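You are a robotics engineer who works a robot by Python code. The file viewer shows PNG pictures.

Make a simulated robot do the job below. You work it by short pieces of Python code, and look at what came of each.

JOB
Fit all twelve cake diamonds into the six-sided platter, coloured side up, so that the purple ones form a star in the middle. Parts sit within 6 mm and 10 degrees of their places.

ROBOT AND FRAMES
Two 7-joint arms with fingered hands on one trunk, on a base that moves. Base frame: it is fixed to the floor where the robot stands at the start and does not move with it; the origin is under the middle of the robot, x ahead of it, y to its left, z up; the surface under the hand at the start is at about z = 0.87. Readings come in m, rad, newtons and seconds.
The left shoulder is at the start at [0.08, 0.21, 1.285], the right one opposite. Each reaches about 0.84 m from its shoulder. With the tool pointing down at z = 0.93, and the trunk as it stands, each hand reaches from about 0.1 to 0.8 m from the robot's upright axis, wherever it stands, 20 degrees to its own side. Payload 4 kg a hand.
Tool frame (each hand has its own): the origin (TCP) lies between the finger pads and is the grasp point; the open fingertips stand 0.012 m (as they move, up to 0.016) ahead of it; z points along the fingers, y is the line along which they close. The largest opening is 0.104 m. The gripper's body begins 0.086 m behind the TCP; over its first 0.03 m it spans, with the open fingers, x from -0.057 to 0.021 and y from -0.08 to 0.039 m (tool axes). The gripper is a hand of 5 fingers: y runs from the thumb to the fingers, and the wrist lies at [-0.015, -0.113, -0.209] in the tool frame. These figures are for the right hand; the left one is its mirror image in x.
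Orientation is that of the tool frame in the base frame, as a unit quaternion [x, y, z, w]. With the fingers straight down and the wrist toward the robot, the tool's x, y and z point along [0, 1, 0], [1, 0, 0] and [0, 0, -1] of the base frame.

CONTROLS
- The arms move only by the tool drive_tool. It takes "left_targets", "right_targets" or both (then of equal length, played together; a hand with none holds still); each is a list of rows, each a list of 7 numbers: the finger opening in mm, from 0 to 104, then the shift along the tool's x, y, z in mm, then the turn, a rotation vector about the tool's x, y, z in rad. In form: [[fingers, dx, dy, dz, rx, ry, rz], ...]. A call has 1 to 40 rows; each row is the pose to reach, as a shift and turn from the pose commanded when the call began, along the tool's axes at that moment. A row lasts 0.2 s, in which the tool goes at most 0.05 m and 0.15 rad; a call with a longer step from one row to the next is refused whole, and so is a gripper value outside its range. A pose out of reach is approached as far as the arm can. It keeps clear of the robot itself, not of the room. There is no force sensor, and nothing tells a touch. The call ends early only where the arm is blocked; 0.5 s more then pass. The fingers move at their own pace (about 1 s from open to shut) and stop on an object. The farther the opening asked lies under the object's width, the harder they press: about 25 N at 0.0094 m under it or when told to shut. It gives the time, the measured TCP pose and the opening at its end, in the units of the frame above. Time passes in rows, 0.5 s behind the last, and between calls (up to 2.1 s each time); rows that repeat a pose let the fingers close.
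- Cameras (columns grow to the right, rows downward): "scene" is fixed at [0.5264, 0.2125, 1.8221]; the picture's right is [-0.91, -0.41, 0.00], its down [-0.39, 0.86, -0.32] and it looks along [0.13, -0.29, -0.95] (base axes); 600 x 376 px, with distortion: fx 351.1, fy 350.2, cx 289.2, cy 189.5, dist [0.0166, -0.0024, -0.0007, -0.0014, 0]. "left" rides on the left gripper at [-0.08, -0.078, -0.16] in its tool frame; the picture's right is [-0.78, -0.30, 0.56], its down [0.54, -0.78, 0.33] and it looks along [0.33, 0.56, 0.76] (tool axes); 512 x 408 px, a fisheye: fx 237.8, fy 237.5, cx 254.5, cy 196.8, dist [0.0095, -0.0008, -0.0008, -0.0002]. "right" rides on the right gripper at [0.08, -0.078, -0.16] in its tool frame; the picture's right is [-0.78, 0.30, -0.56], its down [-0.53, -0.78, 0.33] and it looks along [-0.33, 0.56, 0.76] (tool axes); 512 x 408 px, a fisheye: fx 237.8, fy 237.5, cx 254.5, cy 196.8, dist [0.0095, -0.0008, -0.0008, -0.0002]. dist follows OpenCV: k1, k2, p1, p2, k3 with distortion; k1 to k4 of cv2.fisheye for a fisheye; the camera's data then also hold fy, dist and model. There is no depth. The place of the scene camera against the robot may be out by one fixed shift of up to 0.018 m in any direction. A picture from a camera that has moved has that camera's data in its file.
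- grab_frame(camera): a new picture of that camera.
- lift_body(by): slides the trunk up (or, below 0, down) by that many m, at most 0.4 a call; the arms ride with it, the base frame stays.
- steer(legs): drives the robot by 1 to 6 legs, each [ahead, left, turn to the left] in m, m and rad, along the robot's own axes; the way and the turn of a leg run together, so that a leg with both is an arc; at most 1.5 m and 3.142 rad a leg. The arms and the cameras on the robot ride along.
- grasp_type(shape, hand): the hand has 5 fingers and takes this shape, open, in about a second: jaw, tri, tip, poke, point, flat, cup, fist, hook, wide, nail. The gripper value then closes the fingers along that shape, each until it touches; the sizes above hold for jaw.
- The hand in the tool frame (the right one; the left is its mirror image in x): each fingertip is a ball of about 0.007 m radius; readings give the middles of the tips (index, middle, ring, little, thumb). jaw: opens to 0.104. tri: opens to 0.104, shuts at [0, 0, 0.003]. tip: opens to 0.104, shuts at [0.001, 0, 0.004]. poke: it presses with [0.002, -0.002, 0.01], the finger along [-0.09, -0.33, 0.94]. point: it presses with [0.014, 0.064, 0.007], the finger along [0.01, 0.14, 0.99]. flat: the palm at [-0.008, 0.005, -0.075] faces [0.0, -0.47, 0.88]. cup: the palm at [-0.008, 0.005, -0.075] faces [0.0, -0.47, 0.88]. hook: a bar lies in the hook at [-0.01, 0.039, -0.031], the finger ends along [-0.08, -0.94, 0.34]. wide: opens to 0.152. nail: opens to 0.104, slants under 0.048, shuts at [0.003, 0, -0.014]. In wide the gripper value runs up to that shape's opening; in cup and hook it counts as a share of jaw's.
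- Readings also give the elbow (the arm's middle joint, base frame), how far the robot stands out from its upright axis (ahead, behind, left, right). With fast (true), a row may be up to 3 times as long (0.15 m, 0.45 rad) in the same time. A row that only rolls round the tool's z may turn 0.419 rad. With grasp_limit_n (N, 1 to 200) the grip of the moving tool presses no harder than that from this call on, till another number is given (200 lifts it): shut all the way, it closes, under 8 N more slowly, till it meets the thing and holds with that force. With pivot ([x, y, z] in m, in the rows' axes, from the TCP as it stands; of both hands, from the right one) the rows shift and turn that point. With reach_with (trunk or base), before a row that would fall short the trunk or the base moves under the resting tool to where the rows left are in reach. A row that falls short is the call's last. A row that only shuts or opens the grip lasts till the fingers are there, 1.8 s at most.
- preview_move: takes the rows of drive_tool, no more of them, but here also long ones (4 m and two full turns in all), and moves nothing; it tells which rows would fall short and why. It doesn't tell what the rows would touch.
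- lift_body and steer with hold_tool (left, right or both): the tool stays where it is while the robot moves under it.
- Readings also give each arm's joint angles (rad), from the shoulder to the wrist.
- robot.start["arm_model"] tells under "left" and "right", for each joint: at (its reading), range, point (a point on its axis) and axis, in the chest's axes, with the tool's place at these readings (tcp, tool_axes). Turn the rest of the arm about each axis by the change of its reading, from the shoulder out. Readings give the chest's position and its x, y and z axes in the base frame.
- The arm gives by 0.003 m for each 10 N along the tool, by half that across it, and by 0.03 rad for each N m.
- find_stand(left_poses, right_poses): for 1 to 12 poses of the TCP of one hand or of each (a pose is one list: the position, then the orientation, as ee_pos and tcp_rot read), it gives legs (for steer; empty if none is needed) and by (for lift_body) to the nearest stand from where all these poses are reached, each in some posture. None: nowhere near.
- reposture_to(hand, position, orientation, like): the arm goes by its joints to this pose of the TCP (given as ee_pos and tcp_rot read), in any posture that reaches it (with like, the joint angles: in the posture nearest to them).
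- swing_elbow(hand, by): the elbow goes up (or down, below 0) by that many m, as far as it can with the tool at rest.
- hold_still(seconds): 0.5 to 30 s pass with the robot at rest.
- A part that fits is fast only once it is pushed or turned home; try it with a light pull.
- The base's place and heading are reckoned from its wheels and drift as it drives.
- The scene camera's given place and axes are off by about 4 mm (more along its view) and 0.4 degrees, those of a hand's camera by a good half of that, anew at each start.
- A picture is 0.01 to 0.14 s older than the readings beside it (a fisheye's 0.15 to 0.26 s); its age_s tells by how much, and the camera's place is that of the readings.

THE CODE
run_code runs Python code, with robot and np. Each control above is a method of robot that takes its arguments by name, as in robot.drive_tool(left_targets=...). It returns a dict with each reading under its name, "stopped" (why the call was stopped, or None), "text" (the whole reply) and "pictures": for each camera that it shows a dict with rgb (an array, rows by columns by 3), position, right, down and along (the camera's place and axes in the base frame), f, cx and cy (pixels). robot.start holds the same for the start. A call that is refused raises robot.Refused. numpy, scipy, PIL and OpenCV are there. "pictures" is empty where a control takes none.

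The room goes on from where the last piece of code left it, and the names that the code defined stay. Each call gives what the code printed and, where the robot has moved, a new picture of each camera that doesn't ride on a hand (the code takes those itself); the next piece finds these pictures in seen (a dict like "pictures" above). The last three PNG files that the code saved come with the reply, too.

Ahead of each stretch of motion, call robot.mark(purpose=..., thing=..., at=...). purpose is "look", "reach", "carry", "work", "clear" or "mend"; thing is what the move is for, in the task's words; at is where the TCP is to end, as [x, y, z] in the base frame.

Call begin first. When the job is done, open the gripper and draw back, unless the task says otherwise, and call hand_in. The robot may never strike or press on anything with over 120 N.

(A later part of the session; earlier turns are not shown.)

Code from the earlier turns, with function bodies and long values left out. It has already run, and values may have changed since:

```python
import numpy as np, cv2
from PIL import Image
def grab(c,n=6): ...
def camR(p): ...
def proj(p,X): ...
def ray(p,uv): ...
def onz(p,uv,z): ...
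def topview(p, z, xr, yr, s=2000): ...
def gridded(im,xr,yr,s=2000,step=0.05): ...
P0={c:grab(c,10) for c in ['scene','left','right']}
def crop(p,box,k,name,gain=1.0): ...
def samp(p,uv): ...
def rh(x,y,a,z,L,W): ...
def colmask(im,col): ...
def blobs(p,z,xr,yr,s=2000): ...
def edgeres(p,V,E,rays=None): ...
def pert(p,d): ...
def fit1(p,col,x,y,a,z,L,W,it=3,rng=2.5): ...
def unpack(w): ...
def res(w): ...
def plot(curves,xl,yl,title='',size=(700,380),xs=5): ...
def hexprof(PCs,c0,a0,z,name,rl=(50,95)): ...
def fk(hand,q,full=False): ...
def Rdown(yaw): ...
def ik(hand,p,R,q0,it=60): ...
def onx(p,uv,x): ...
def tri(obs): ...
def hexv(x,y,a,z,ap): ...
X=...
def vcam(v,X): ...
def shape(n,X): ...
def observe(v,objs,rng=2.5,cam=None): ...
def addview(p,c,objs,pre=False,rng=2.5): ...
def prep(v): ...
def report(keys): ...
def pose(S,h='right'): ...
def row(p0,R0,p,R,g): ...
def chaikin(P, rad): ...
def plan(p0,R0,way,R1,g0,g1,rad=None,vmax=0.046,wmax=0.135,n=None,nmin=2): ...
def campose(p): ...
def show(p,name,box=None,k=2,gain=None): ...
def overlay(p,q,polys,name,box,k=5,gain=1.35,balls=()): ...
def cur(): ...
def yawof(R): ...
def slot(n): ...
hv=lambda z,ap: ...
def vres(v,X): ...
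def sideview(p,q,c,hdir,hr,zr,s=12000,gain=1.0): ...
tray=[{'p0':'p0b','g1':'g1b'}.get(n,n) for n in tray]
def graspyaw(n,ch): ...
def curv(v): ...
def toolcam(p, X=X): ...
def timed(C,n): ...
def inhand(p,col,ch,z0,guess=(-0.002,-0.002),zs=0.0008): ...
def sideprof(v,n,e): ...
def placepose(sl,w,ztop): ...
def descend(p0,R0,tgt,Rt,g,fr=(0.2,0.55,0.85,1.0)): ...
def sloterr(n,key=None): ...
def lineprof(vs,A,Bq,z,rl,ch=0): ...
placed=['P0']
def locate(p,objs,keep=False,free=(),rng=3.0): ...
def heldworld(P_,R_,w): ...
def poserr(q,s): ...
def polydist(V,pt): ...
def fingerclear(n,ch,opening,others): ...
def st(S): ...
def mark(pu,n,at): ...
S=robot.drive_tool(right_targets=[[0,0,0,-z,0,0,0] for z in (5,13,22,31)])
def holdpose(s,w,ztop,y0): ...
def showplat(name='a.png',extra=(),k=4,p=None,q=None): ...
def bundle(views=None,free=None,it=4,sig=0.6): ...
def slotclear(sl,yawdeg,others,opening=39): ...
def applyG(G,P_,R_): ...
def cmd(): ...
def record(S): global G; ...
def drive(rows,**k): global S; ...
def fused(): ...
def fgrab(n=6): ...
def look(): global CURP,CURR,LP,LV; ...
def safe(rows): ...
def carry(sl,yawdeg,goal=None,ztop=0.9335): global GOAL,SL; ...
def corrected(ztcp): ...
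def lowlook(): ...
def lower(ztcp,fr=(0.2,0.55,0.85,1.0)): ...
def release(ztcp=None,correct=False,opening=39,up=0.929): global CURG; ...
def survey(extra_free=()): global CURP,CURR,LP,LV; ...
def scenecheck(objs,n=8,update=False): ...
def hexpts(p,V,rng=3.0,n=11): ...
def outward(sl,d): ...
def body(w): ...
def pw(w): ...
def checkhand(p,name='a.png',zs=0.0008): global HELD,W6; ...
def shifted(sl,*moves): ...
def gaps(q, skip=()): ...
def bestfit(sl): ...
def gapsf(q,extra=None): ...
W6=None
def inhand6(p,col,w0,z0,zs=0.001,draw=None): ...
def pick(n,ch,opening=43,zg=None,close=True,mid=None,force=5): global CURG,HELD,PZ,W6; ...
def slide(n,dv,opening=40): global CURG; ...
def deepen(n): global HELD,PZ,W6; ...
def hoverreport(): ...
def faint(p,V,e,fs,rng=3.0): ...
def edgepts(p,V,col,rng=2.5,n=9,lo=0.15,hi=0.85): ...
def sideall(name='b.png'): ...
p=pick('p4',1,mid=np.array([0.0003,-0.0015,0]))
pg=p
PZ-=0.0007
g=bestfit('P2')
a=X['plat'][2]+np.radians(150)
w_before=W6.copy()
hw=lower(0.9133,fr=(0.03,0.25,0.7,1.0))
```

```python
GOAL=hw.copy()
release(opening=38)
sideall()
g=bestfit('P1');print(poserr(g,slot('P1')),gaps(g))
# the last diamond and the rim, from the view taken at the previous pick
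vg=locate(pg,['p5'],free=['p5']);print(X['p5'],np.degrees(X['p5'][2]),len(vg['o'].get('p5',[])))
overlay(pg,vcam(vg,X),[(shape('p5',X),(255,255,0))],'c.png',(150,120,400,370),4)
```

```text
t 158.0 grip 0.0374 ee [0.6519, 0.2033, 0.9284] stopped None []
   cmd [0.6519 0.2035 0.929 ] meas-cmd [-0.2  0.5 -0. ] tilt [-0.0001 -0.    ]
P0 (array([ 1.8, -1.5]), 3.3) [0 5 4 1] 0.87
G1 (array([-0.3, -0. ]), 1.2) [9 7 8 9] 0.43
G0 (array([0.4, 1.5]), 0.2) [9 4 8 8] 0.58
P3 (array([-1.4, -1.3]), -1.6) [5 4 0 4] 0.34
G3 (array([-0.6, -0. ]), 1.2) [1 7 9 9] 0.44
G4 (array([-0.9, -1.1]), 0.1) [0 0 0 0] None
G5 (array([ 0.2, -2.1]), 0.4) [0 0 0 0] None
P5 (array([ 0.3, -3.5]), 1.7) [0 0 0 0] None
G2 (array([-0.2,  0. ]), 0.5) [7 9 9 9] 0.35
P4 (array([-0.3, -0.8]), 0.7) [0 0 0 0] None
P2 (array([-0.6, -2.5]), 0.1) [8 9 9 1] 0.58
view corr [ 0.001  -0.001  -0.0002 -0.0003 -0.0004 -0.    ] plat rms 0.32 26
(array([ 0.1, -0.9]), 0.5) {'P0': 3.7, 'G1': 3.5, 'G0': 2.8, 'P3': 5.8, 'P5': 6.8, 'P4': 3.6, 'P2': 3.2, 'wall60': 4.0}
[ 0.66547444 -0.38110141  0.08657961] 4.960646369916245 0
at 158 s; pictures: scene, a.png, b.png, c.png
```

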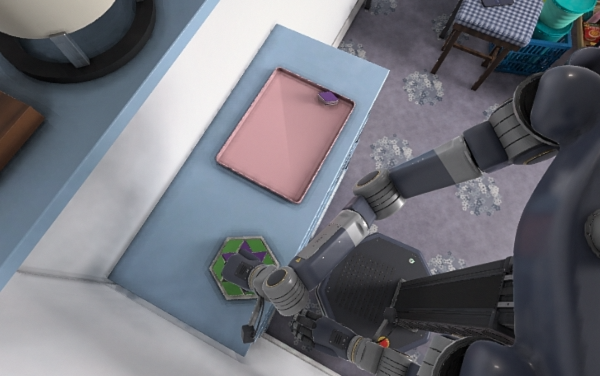

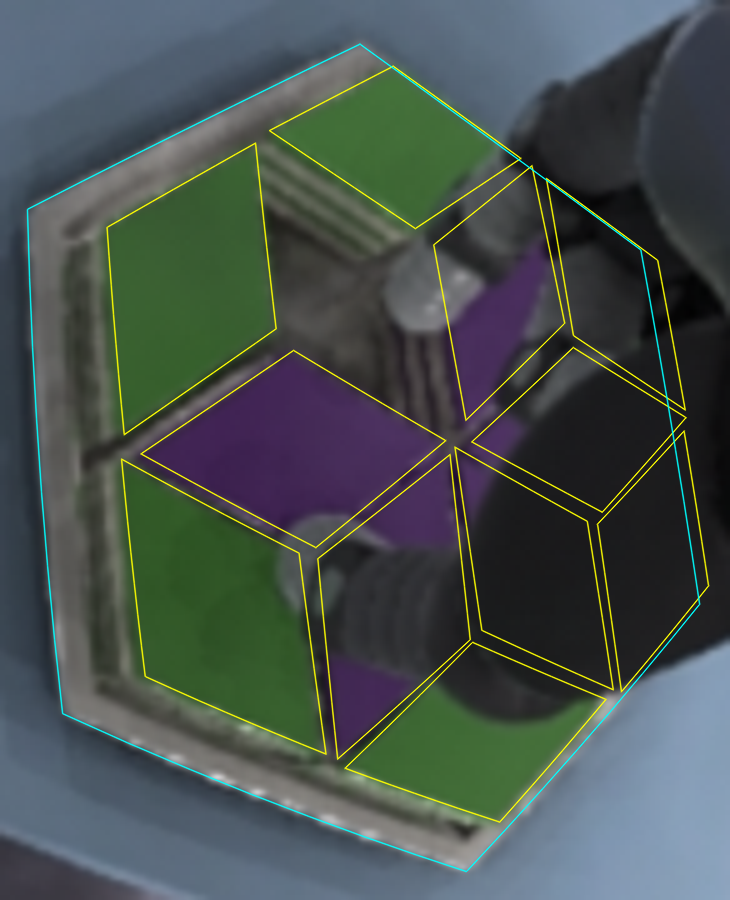

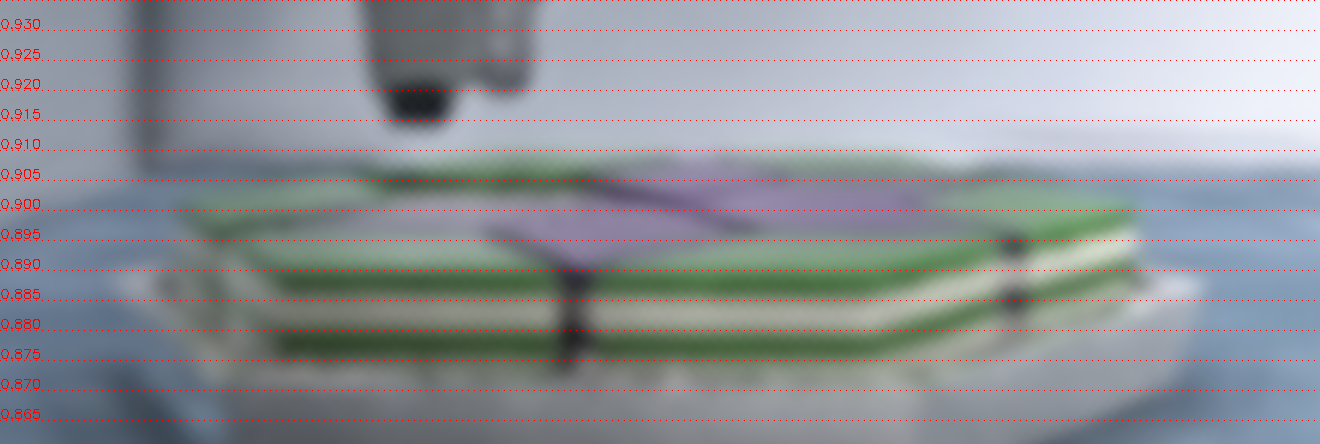

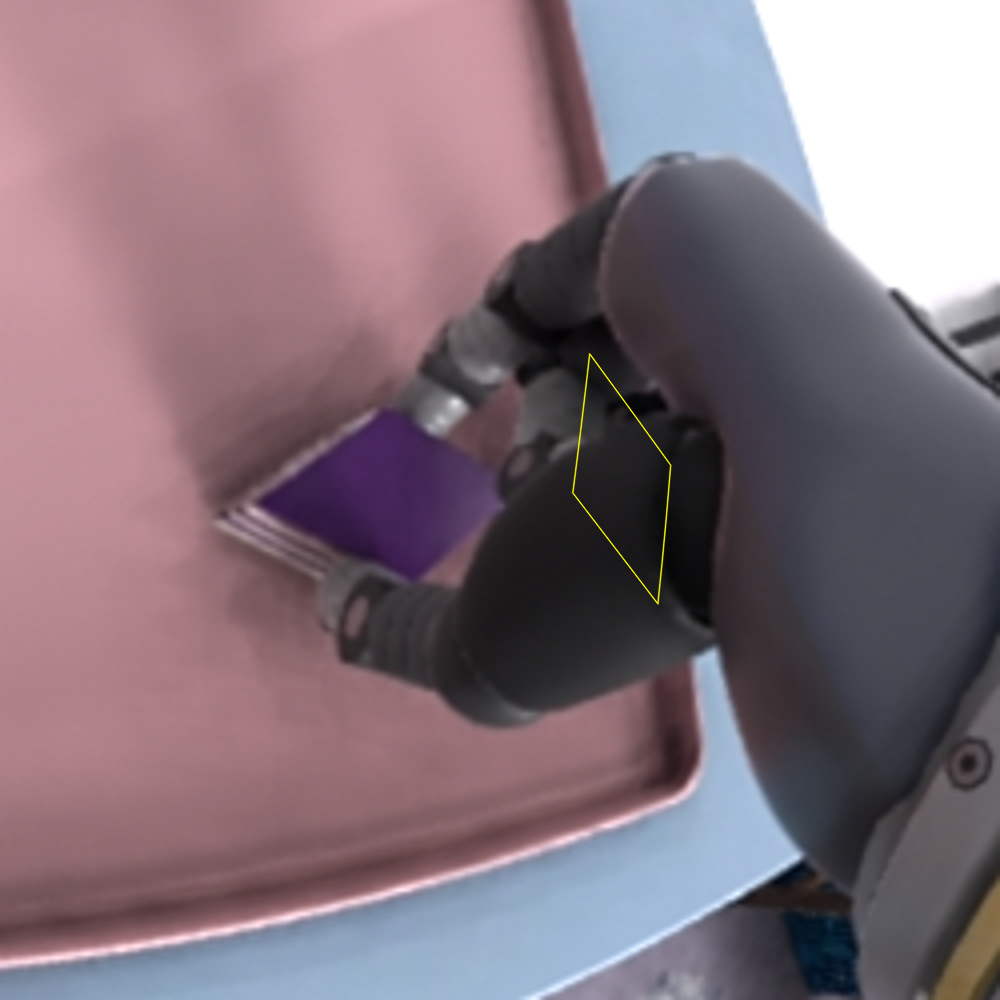

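```python
X['P0']=slot('P0')+[-0.0002,-0.0026,np.radians(2.0)];X['P3']=slot('P3')+[-0.0011,-0.0005,np.radians(-0.3)]
p=pick('p5',-1,zg=0.9028,mid=np.array([0.,-0.001,0]),force=3)
assert S['right_grip_width']>0.022 and abs(W6[4:]).max()<0.07 and abs(W6[:2]).max()<0.005
p=slide('p5',0.011*np.array([np.cos(np.radians(86.3)),np.sin(np.radians(86.3))]))
show(p,'a.png',(150,150,350,350),5)
```

```text
t 163.6 grip 0.0273 ee [0.6651, -0.3827, 0.9037] stopped None []
   cmd [ 0.6661 -0.3819  0.9029] meas-cmd [ 0.2 -1.   1.3] tilt [-0.     -0.0002]
in hand xy [-2.  -2.5] yaw 59.4 z -1.4 tilt [-0.  -0.1] [97  3 12 12] 0.25
[[0.0003, 0.0202, 0.004], [-0.0001, -0.0226, 0.0029]]
t 166.0 grip 0.0391 ee [0.6658, -0.3699, 0.9032] stopped None []
   cmd [ 0.6668 -0.371   0.903 ] meas-cmd [-0.   0.   0.4] tilt [-0.     -0.0003]
in hand xy [-1.9 -2.5] yaw 60.2 z -1.2 tilt [-0.3 -0.4] [97  3 11 21] 0.12
at 166 s; pictures: scene, c.png, a.png
```

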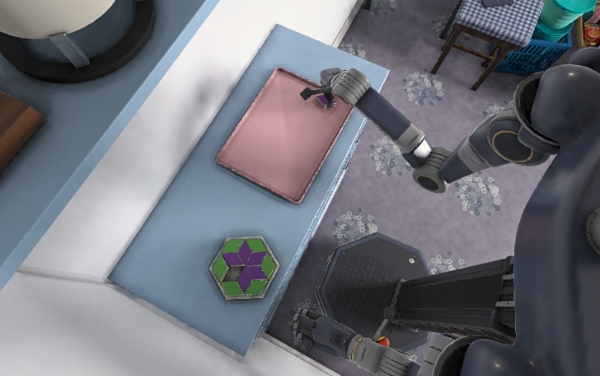

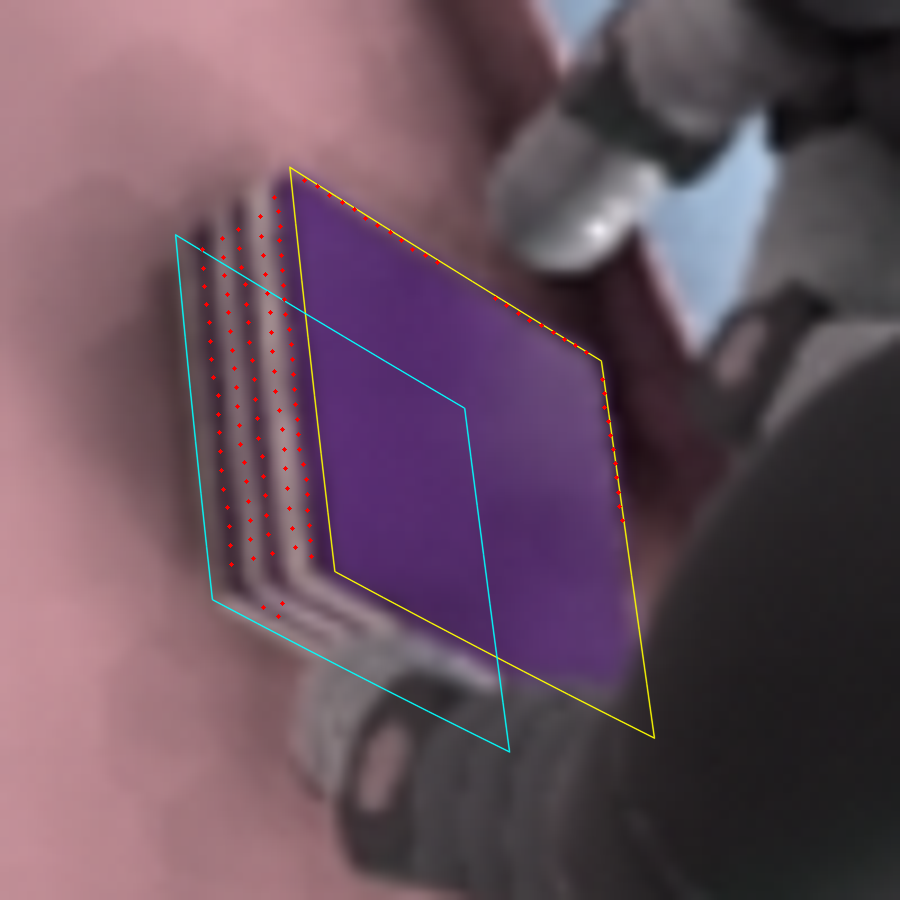

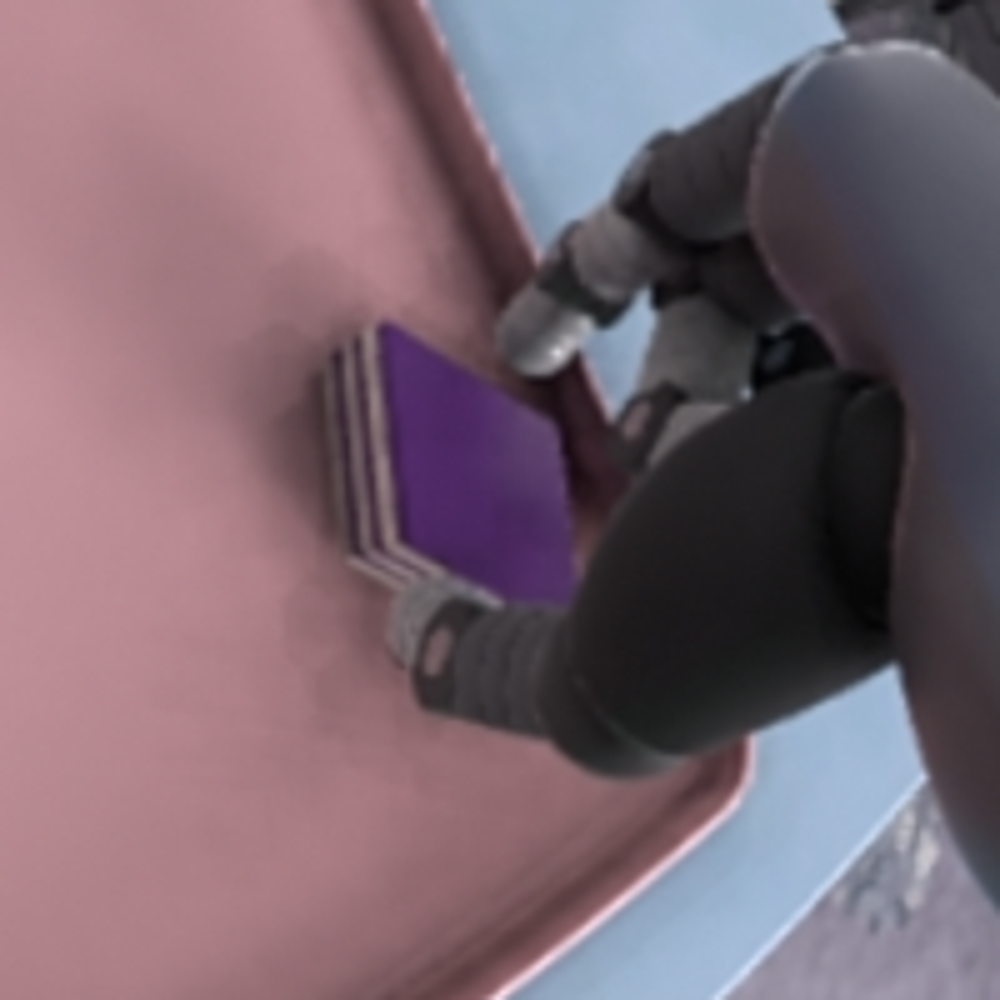

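```python
p=deepen('p5')
assert HELD[2][3]>0.0045 and S['right_grip_width']>0.022
PZ-=0.0007
g=bestfit('P1');print(poserr(g,slot('P1')),gaps(g))
carry('P1',-3,goal=g,ztop=0.9335)
hoverreport()
```

```text
t 167.7 grip 0.0324 ee [0.6638, -0.3724, 0.896] stopped None []
   cmd [ 0.6654 -0.3717  0.8963] meas-cmd [-0.4 -0.4 -0.1] tilt [-0.     -0.0004]
in hand xy [-0.5 -0.9] yaw 60.7 z 6.0 tilt [-0.3 -0.3] [97  3 10 12] 0.15
[[-0.0001, 0.022, 0.0048], [-0.0001, -0.0223, 0.0013]]
(array([ 0.1, -1. ]), 0.5) {'P0': 3.8, 'G1': 3.6, 'G0': 2.8, 'P3': 5.3, 'P5': 6.7, 'P4': 3.6, 'P2': 3.3, 'wall60': 4.0}
t 172.2 grip 0.0299 ee [0.6868, 0.2024, 0.9269] stopped None []
   cmd [0.6872 0.2018 0.9274] meas-cmd [ 0.5  0.6 -0.8] tilt [-0. -0.]
in hand xy [-0.8 -2.2] yaw 61.9 z 4.9 tilt [0.4 0.2] [97  1  6 12] 0.18
hover: piece off goal (array([ 1. , -0.4]), 1.1) top z 0.9316 tcp [0.6887 0.2025 0.9267]
in hand xy [-0.8 -2.2] yaw 61.9 z 4.9 tilt [0.4 0.2] [97  1  6 12] 0.18
{'P0': 3.1, 'G1': 4.1, 'G0': 1.7, 'P3': 6.9, 'P5': 6.9, 'P4': 5.2, 'P2': 4.1, 'wall60': 3.8} [ 0.0012  0.0003 -0.0003  0.0002 -0.0001  0.0001] {'plat': 0.31, 'P0': 1.28, 'G1': 0.51, 'G0': 0.71, 'P3': 0.65, 'G3': 0.36, 'G4': 0.7, 'G2': 0.26, 'P4': 0.67, 'P2': 0.41}
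at 172 s; pictures: scene, c.png, a.png, b.png
```

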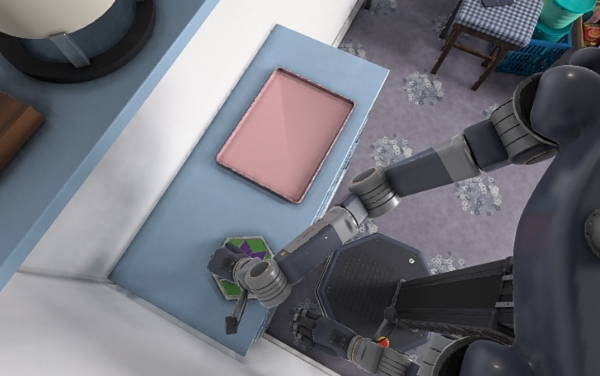

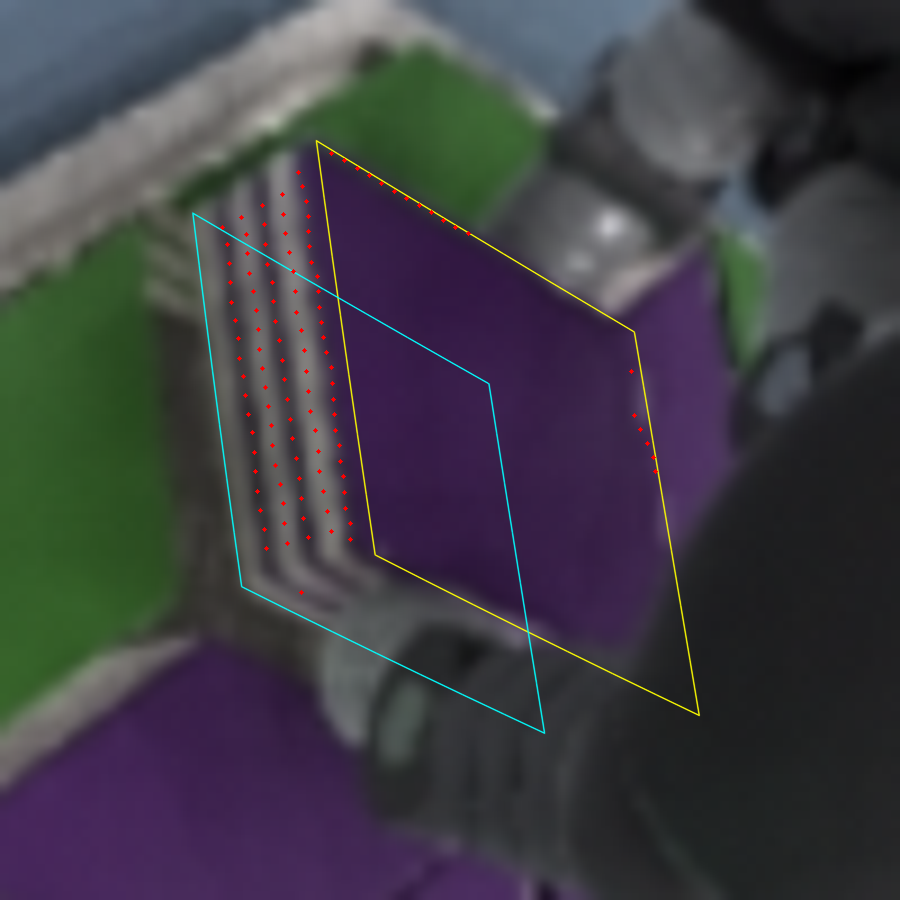

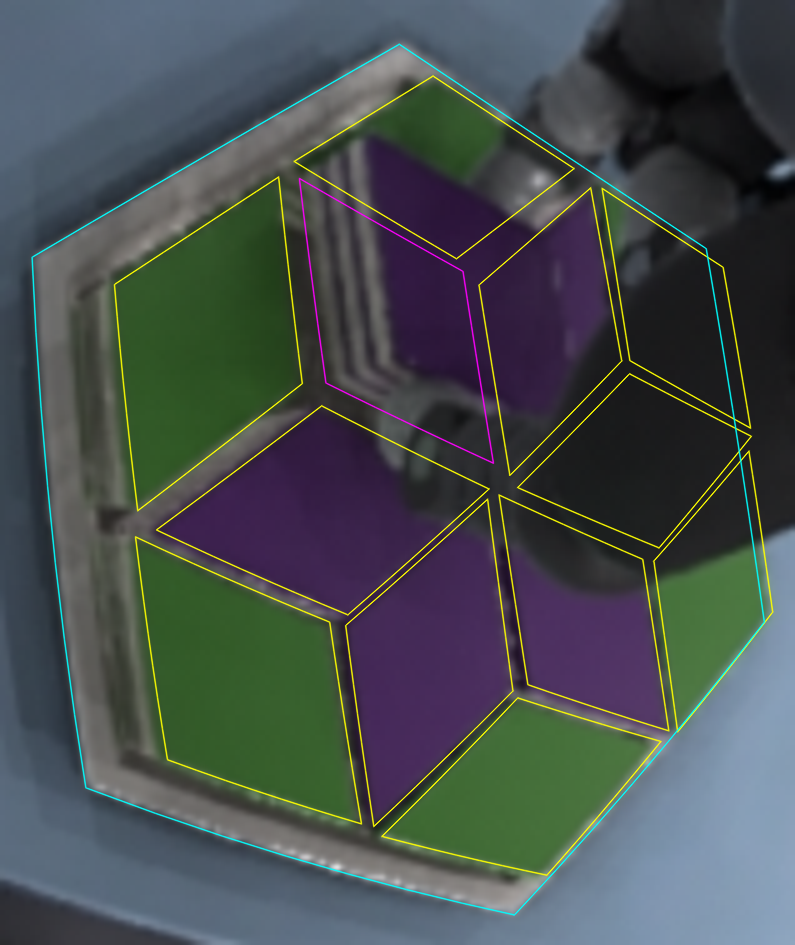

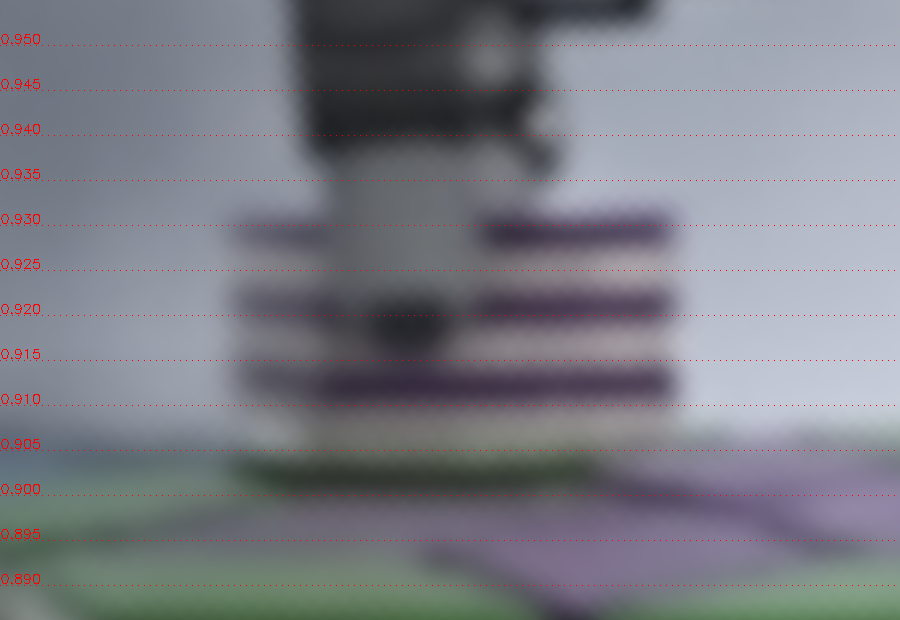

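```python
w_before=W6.copy()
hw=lower(0.9138,fr=(0.03,0.3,0.72,1.0));print(gaps(hw),pw(W6-w_before))
```

```text
t 174.0 grip 0.0301 ee [0.6841, 0.2026, 0.9149] stopped None []
   cmd [0.6863 0.2022 0.9146] meas-cmd [-0.7  0.6 -0.5] tilt [-0.0001 -0.    ]
in hand xy [-0.6 -1.8] yaw 61.3 z 5.1 tilt [0.3 0.4] [97  2  4 12] 0.18
low: piece off goal (array([-0.1,  1.1]), -0.4) top z 0.9189 tcp [0.6874 0.2036 0.9138]
{'P0': 4.8, 'G1': 2.5, 'G0': 2.8, 'P3': 5.2, 'P4': 3.3, 'P2': 3.0, 'wall60': 3.1} xy [0.2 0.4] yaw -0.6 z 0.1 tilt [-0.2  0.2]
at 174 s; pictures: scene, a.png, b.png
```

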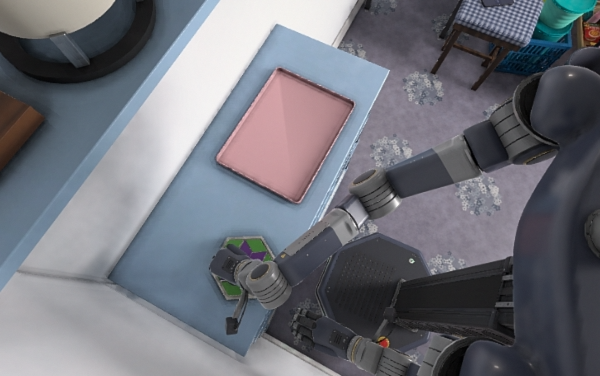

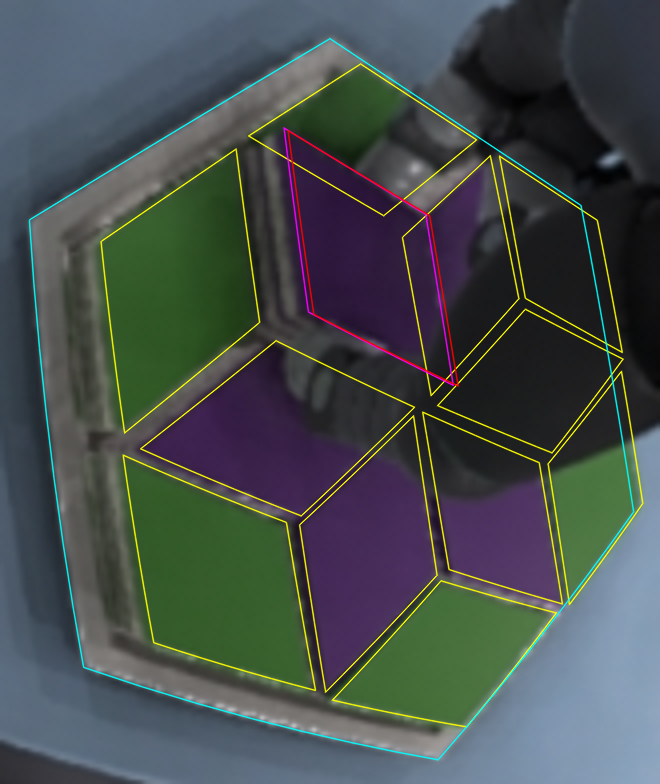

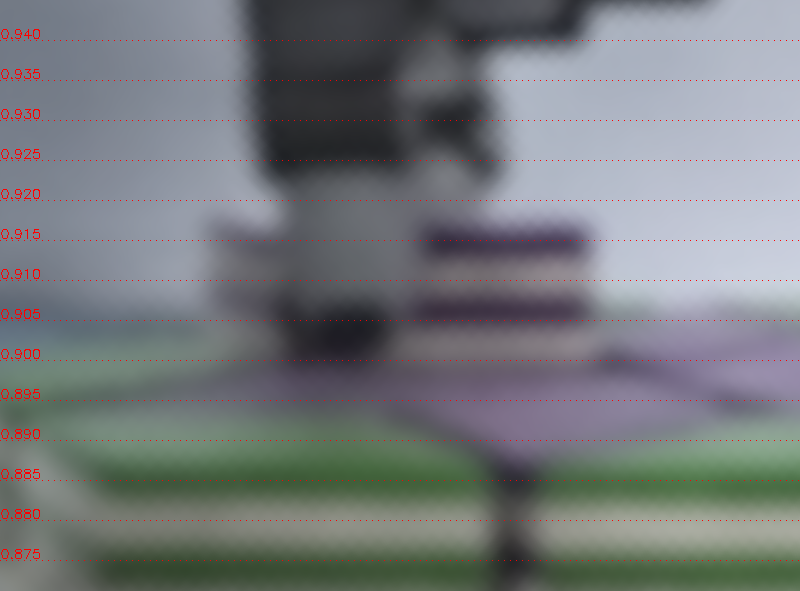

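```python
P_,R_=cmd();X['P1']=hw.copy();placed.append('P1')
end=np.array([0.70,0.03,1.0])
p1=P_+[0,0,0.012]
r2,Pn=plan(p1,R_,[np.r_[P_[:2],0.97],end],R_,38,104,rad=[(0.035,0.08)],vmax=0.04)
d1=np.array(row(P_,R_,p1,R_,0))
rows=[row(P_,R_,P_,R_,38),row(P_,R_,P_+[0,0,0.004],R_,38),row(P_,R_,p1,R_,38)]+[list(np.array(r_)+d1) for r_ in r2]
safe(rows);mark('clear','p5',end);drive(rows)
survey()
show(LP,'c.png',None,2);sideall()
```

```text
t 177.8 grip 0.0972 ee [0.698, 0.0304, 0.9987] stopped None []
   cmd [0.7  0.03 1.  ] meas-cmd [-0.8  0.6 -0.2] tilt [-0.0001 -0.    ]
P0 (array([ 0.1, -2.5]), 0.6) [8 9 7 9] 0.22
G1 (array([-0.8, -0.2]), 1.3) [9 9 8 9] 0.81
G0 (array([-0. ,  0.2]), 0.5) [9 9 7 4] 0.43
P3 (array([-1.7, -0.4]), -1.4) [9 9 0 9] 0.25
G3 (array([-1.4,  1.5]), 0.6) [9 9 9 8] 0.73
G4 (array([-1.5, -0.5]), -0.2) [9 9 5 9] 0.42
G5 (array([ 0.4, -1.1]), -0.5) [9 9 9 5] 0.37
P5 (array([-1.7, -2.1]), 1.6) [9 0 9 9] 0.12
G2 (array([-1.2, -0.2]), -1.2) [9 9 9 9] 0.89
P4 (array([-2.6, -2.1]), 1.7) [9 9 9 0] 0.21
P2 (array([-1.6, -1.3]), 2.3) [8 8 9 0] 0.44
P1 (array([ 0. , -1.8]), -0.7) [8 9 9 9] 0.27
view corr [ 0.001   0.     -0.0007 -0.0006 -0.0002 -0.0001] plat rms 0.21 61
at 182 s; pictures: scene, a.png, c.png, b.png
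```

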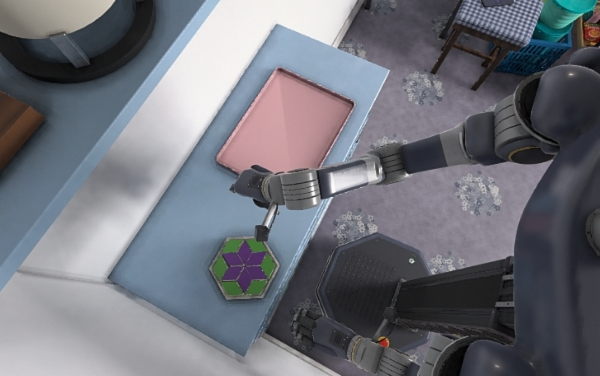

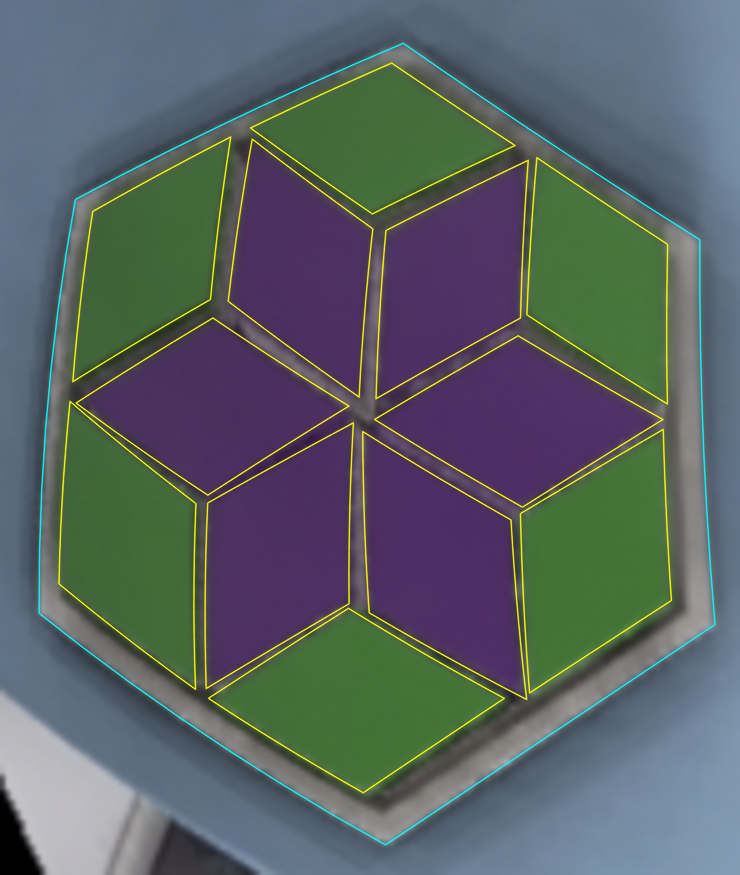

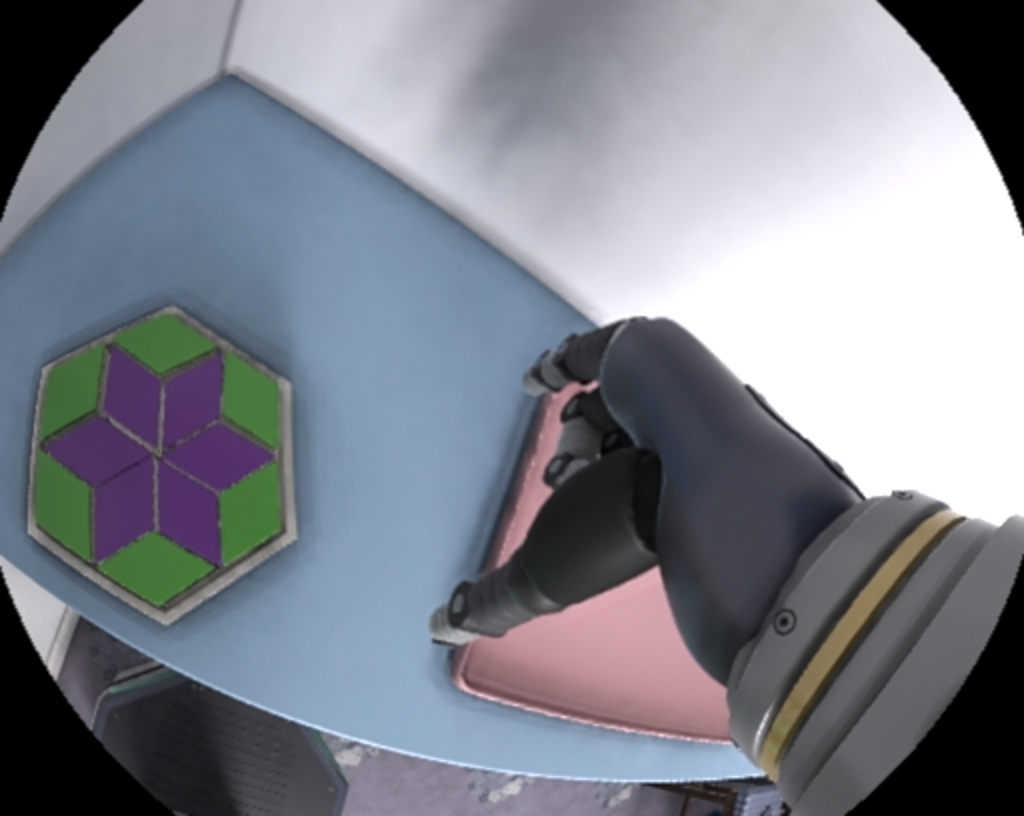

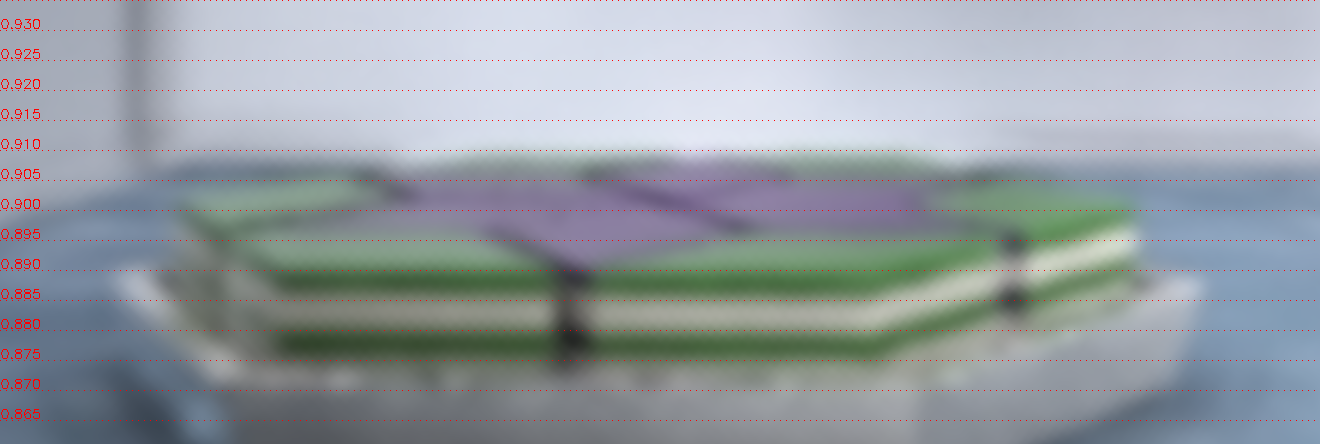

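```python
ps=grab('scene',12);qs=vcam({'p':ps,'c':'scene'},X)
xr=(0.57,0.77);yr=(0.07,0.27);ims=[]
for q in (qs,vcam(LV,X)):
    im=topview(q|{'rgb':np.clip(q['img']*1.25,0,255).astype(np.uint8)},0.9028,xr,yr,3800)
    for n in placed:
        V=rh(*slot(n),0.9,*X['LW']);cv2.polylines(im,[(np.c_[(yr[1]-V[:,1]),(xr[1]-V[:,0])]*3800*16).astype(np.int32)],True,(255,255,0),1,cv2.LINE_AA,4)
    ims.append(im)
Image.fromarray(np.hstack(ims)).save('a.png')
Image.fromarray(np.hstack([P0['scene']['rgb'][40:320,190:380],ps['rgb'][40:320,190:380]])).resize((1140,840),Image.BICUBIC).save('b.png')
print(max(np.hypot(*sloterr(n)[0]) for n in placed),max(abs(sloterr(n)[1]) for n in placed))
```

```text
3.342154993413681 2.3
at 185 s; pictures: a.png, b.png
```

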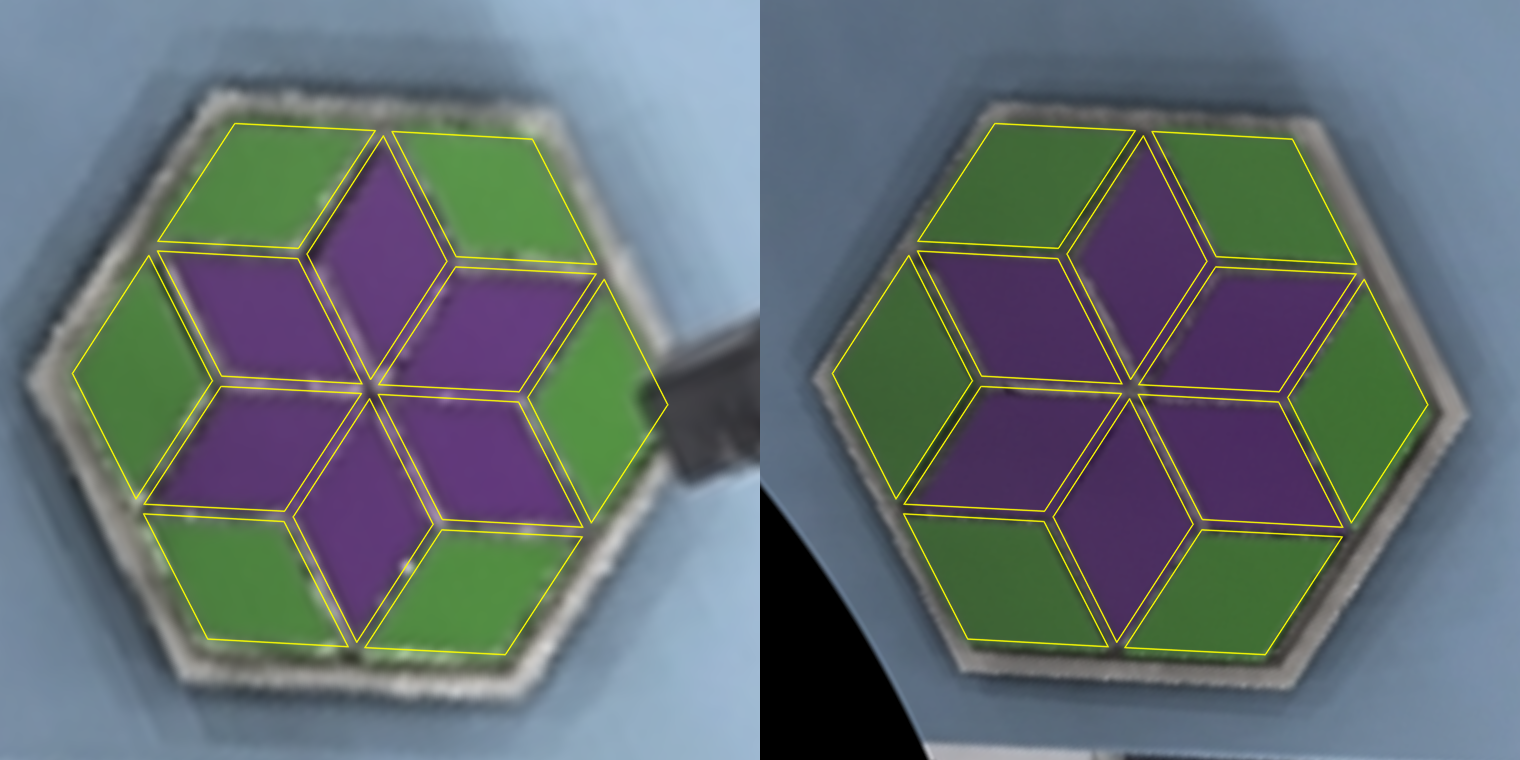

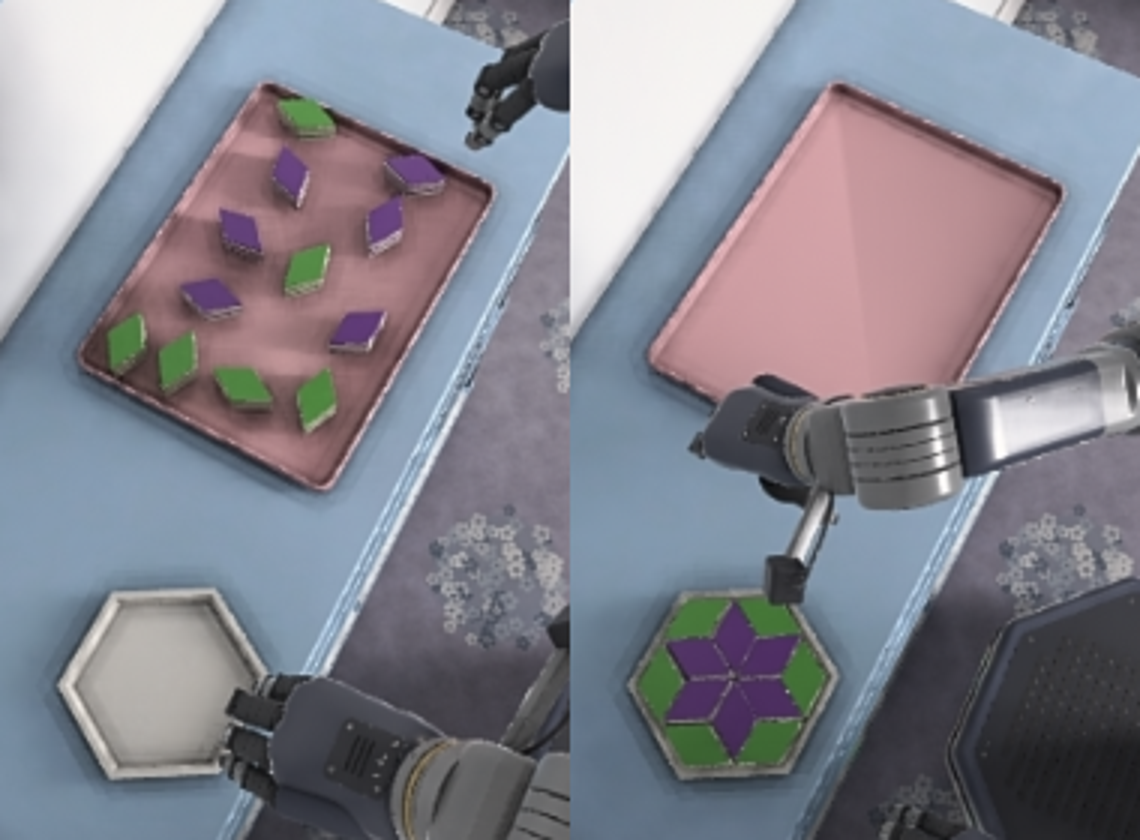

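Request:
hand_in()

```text
Handed in.
```

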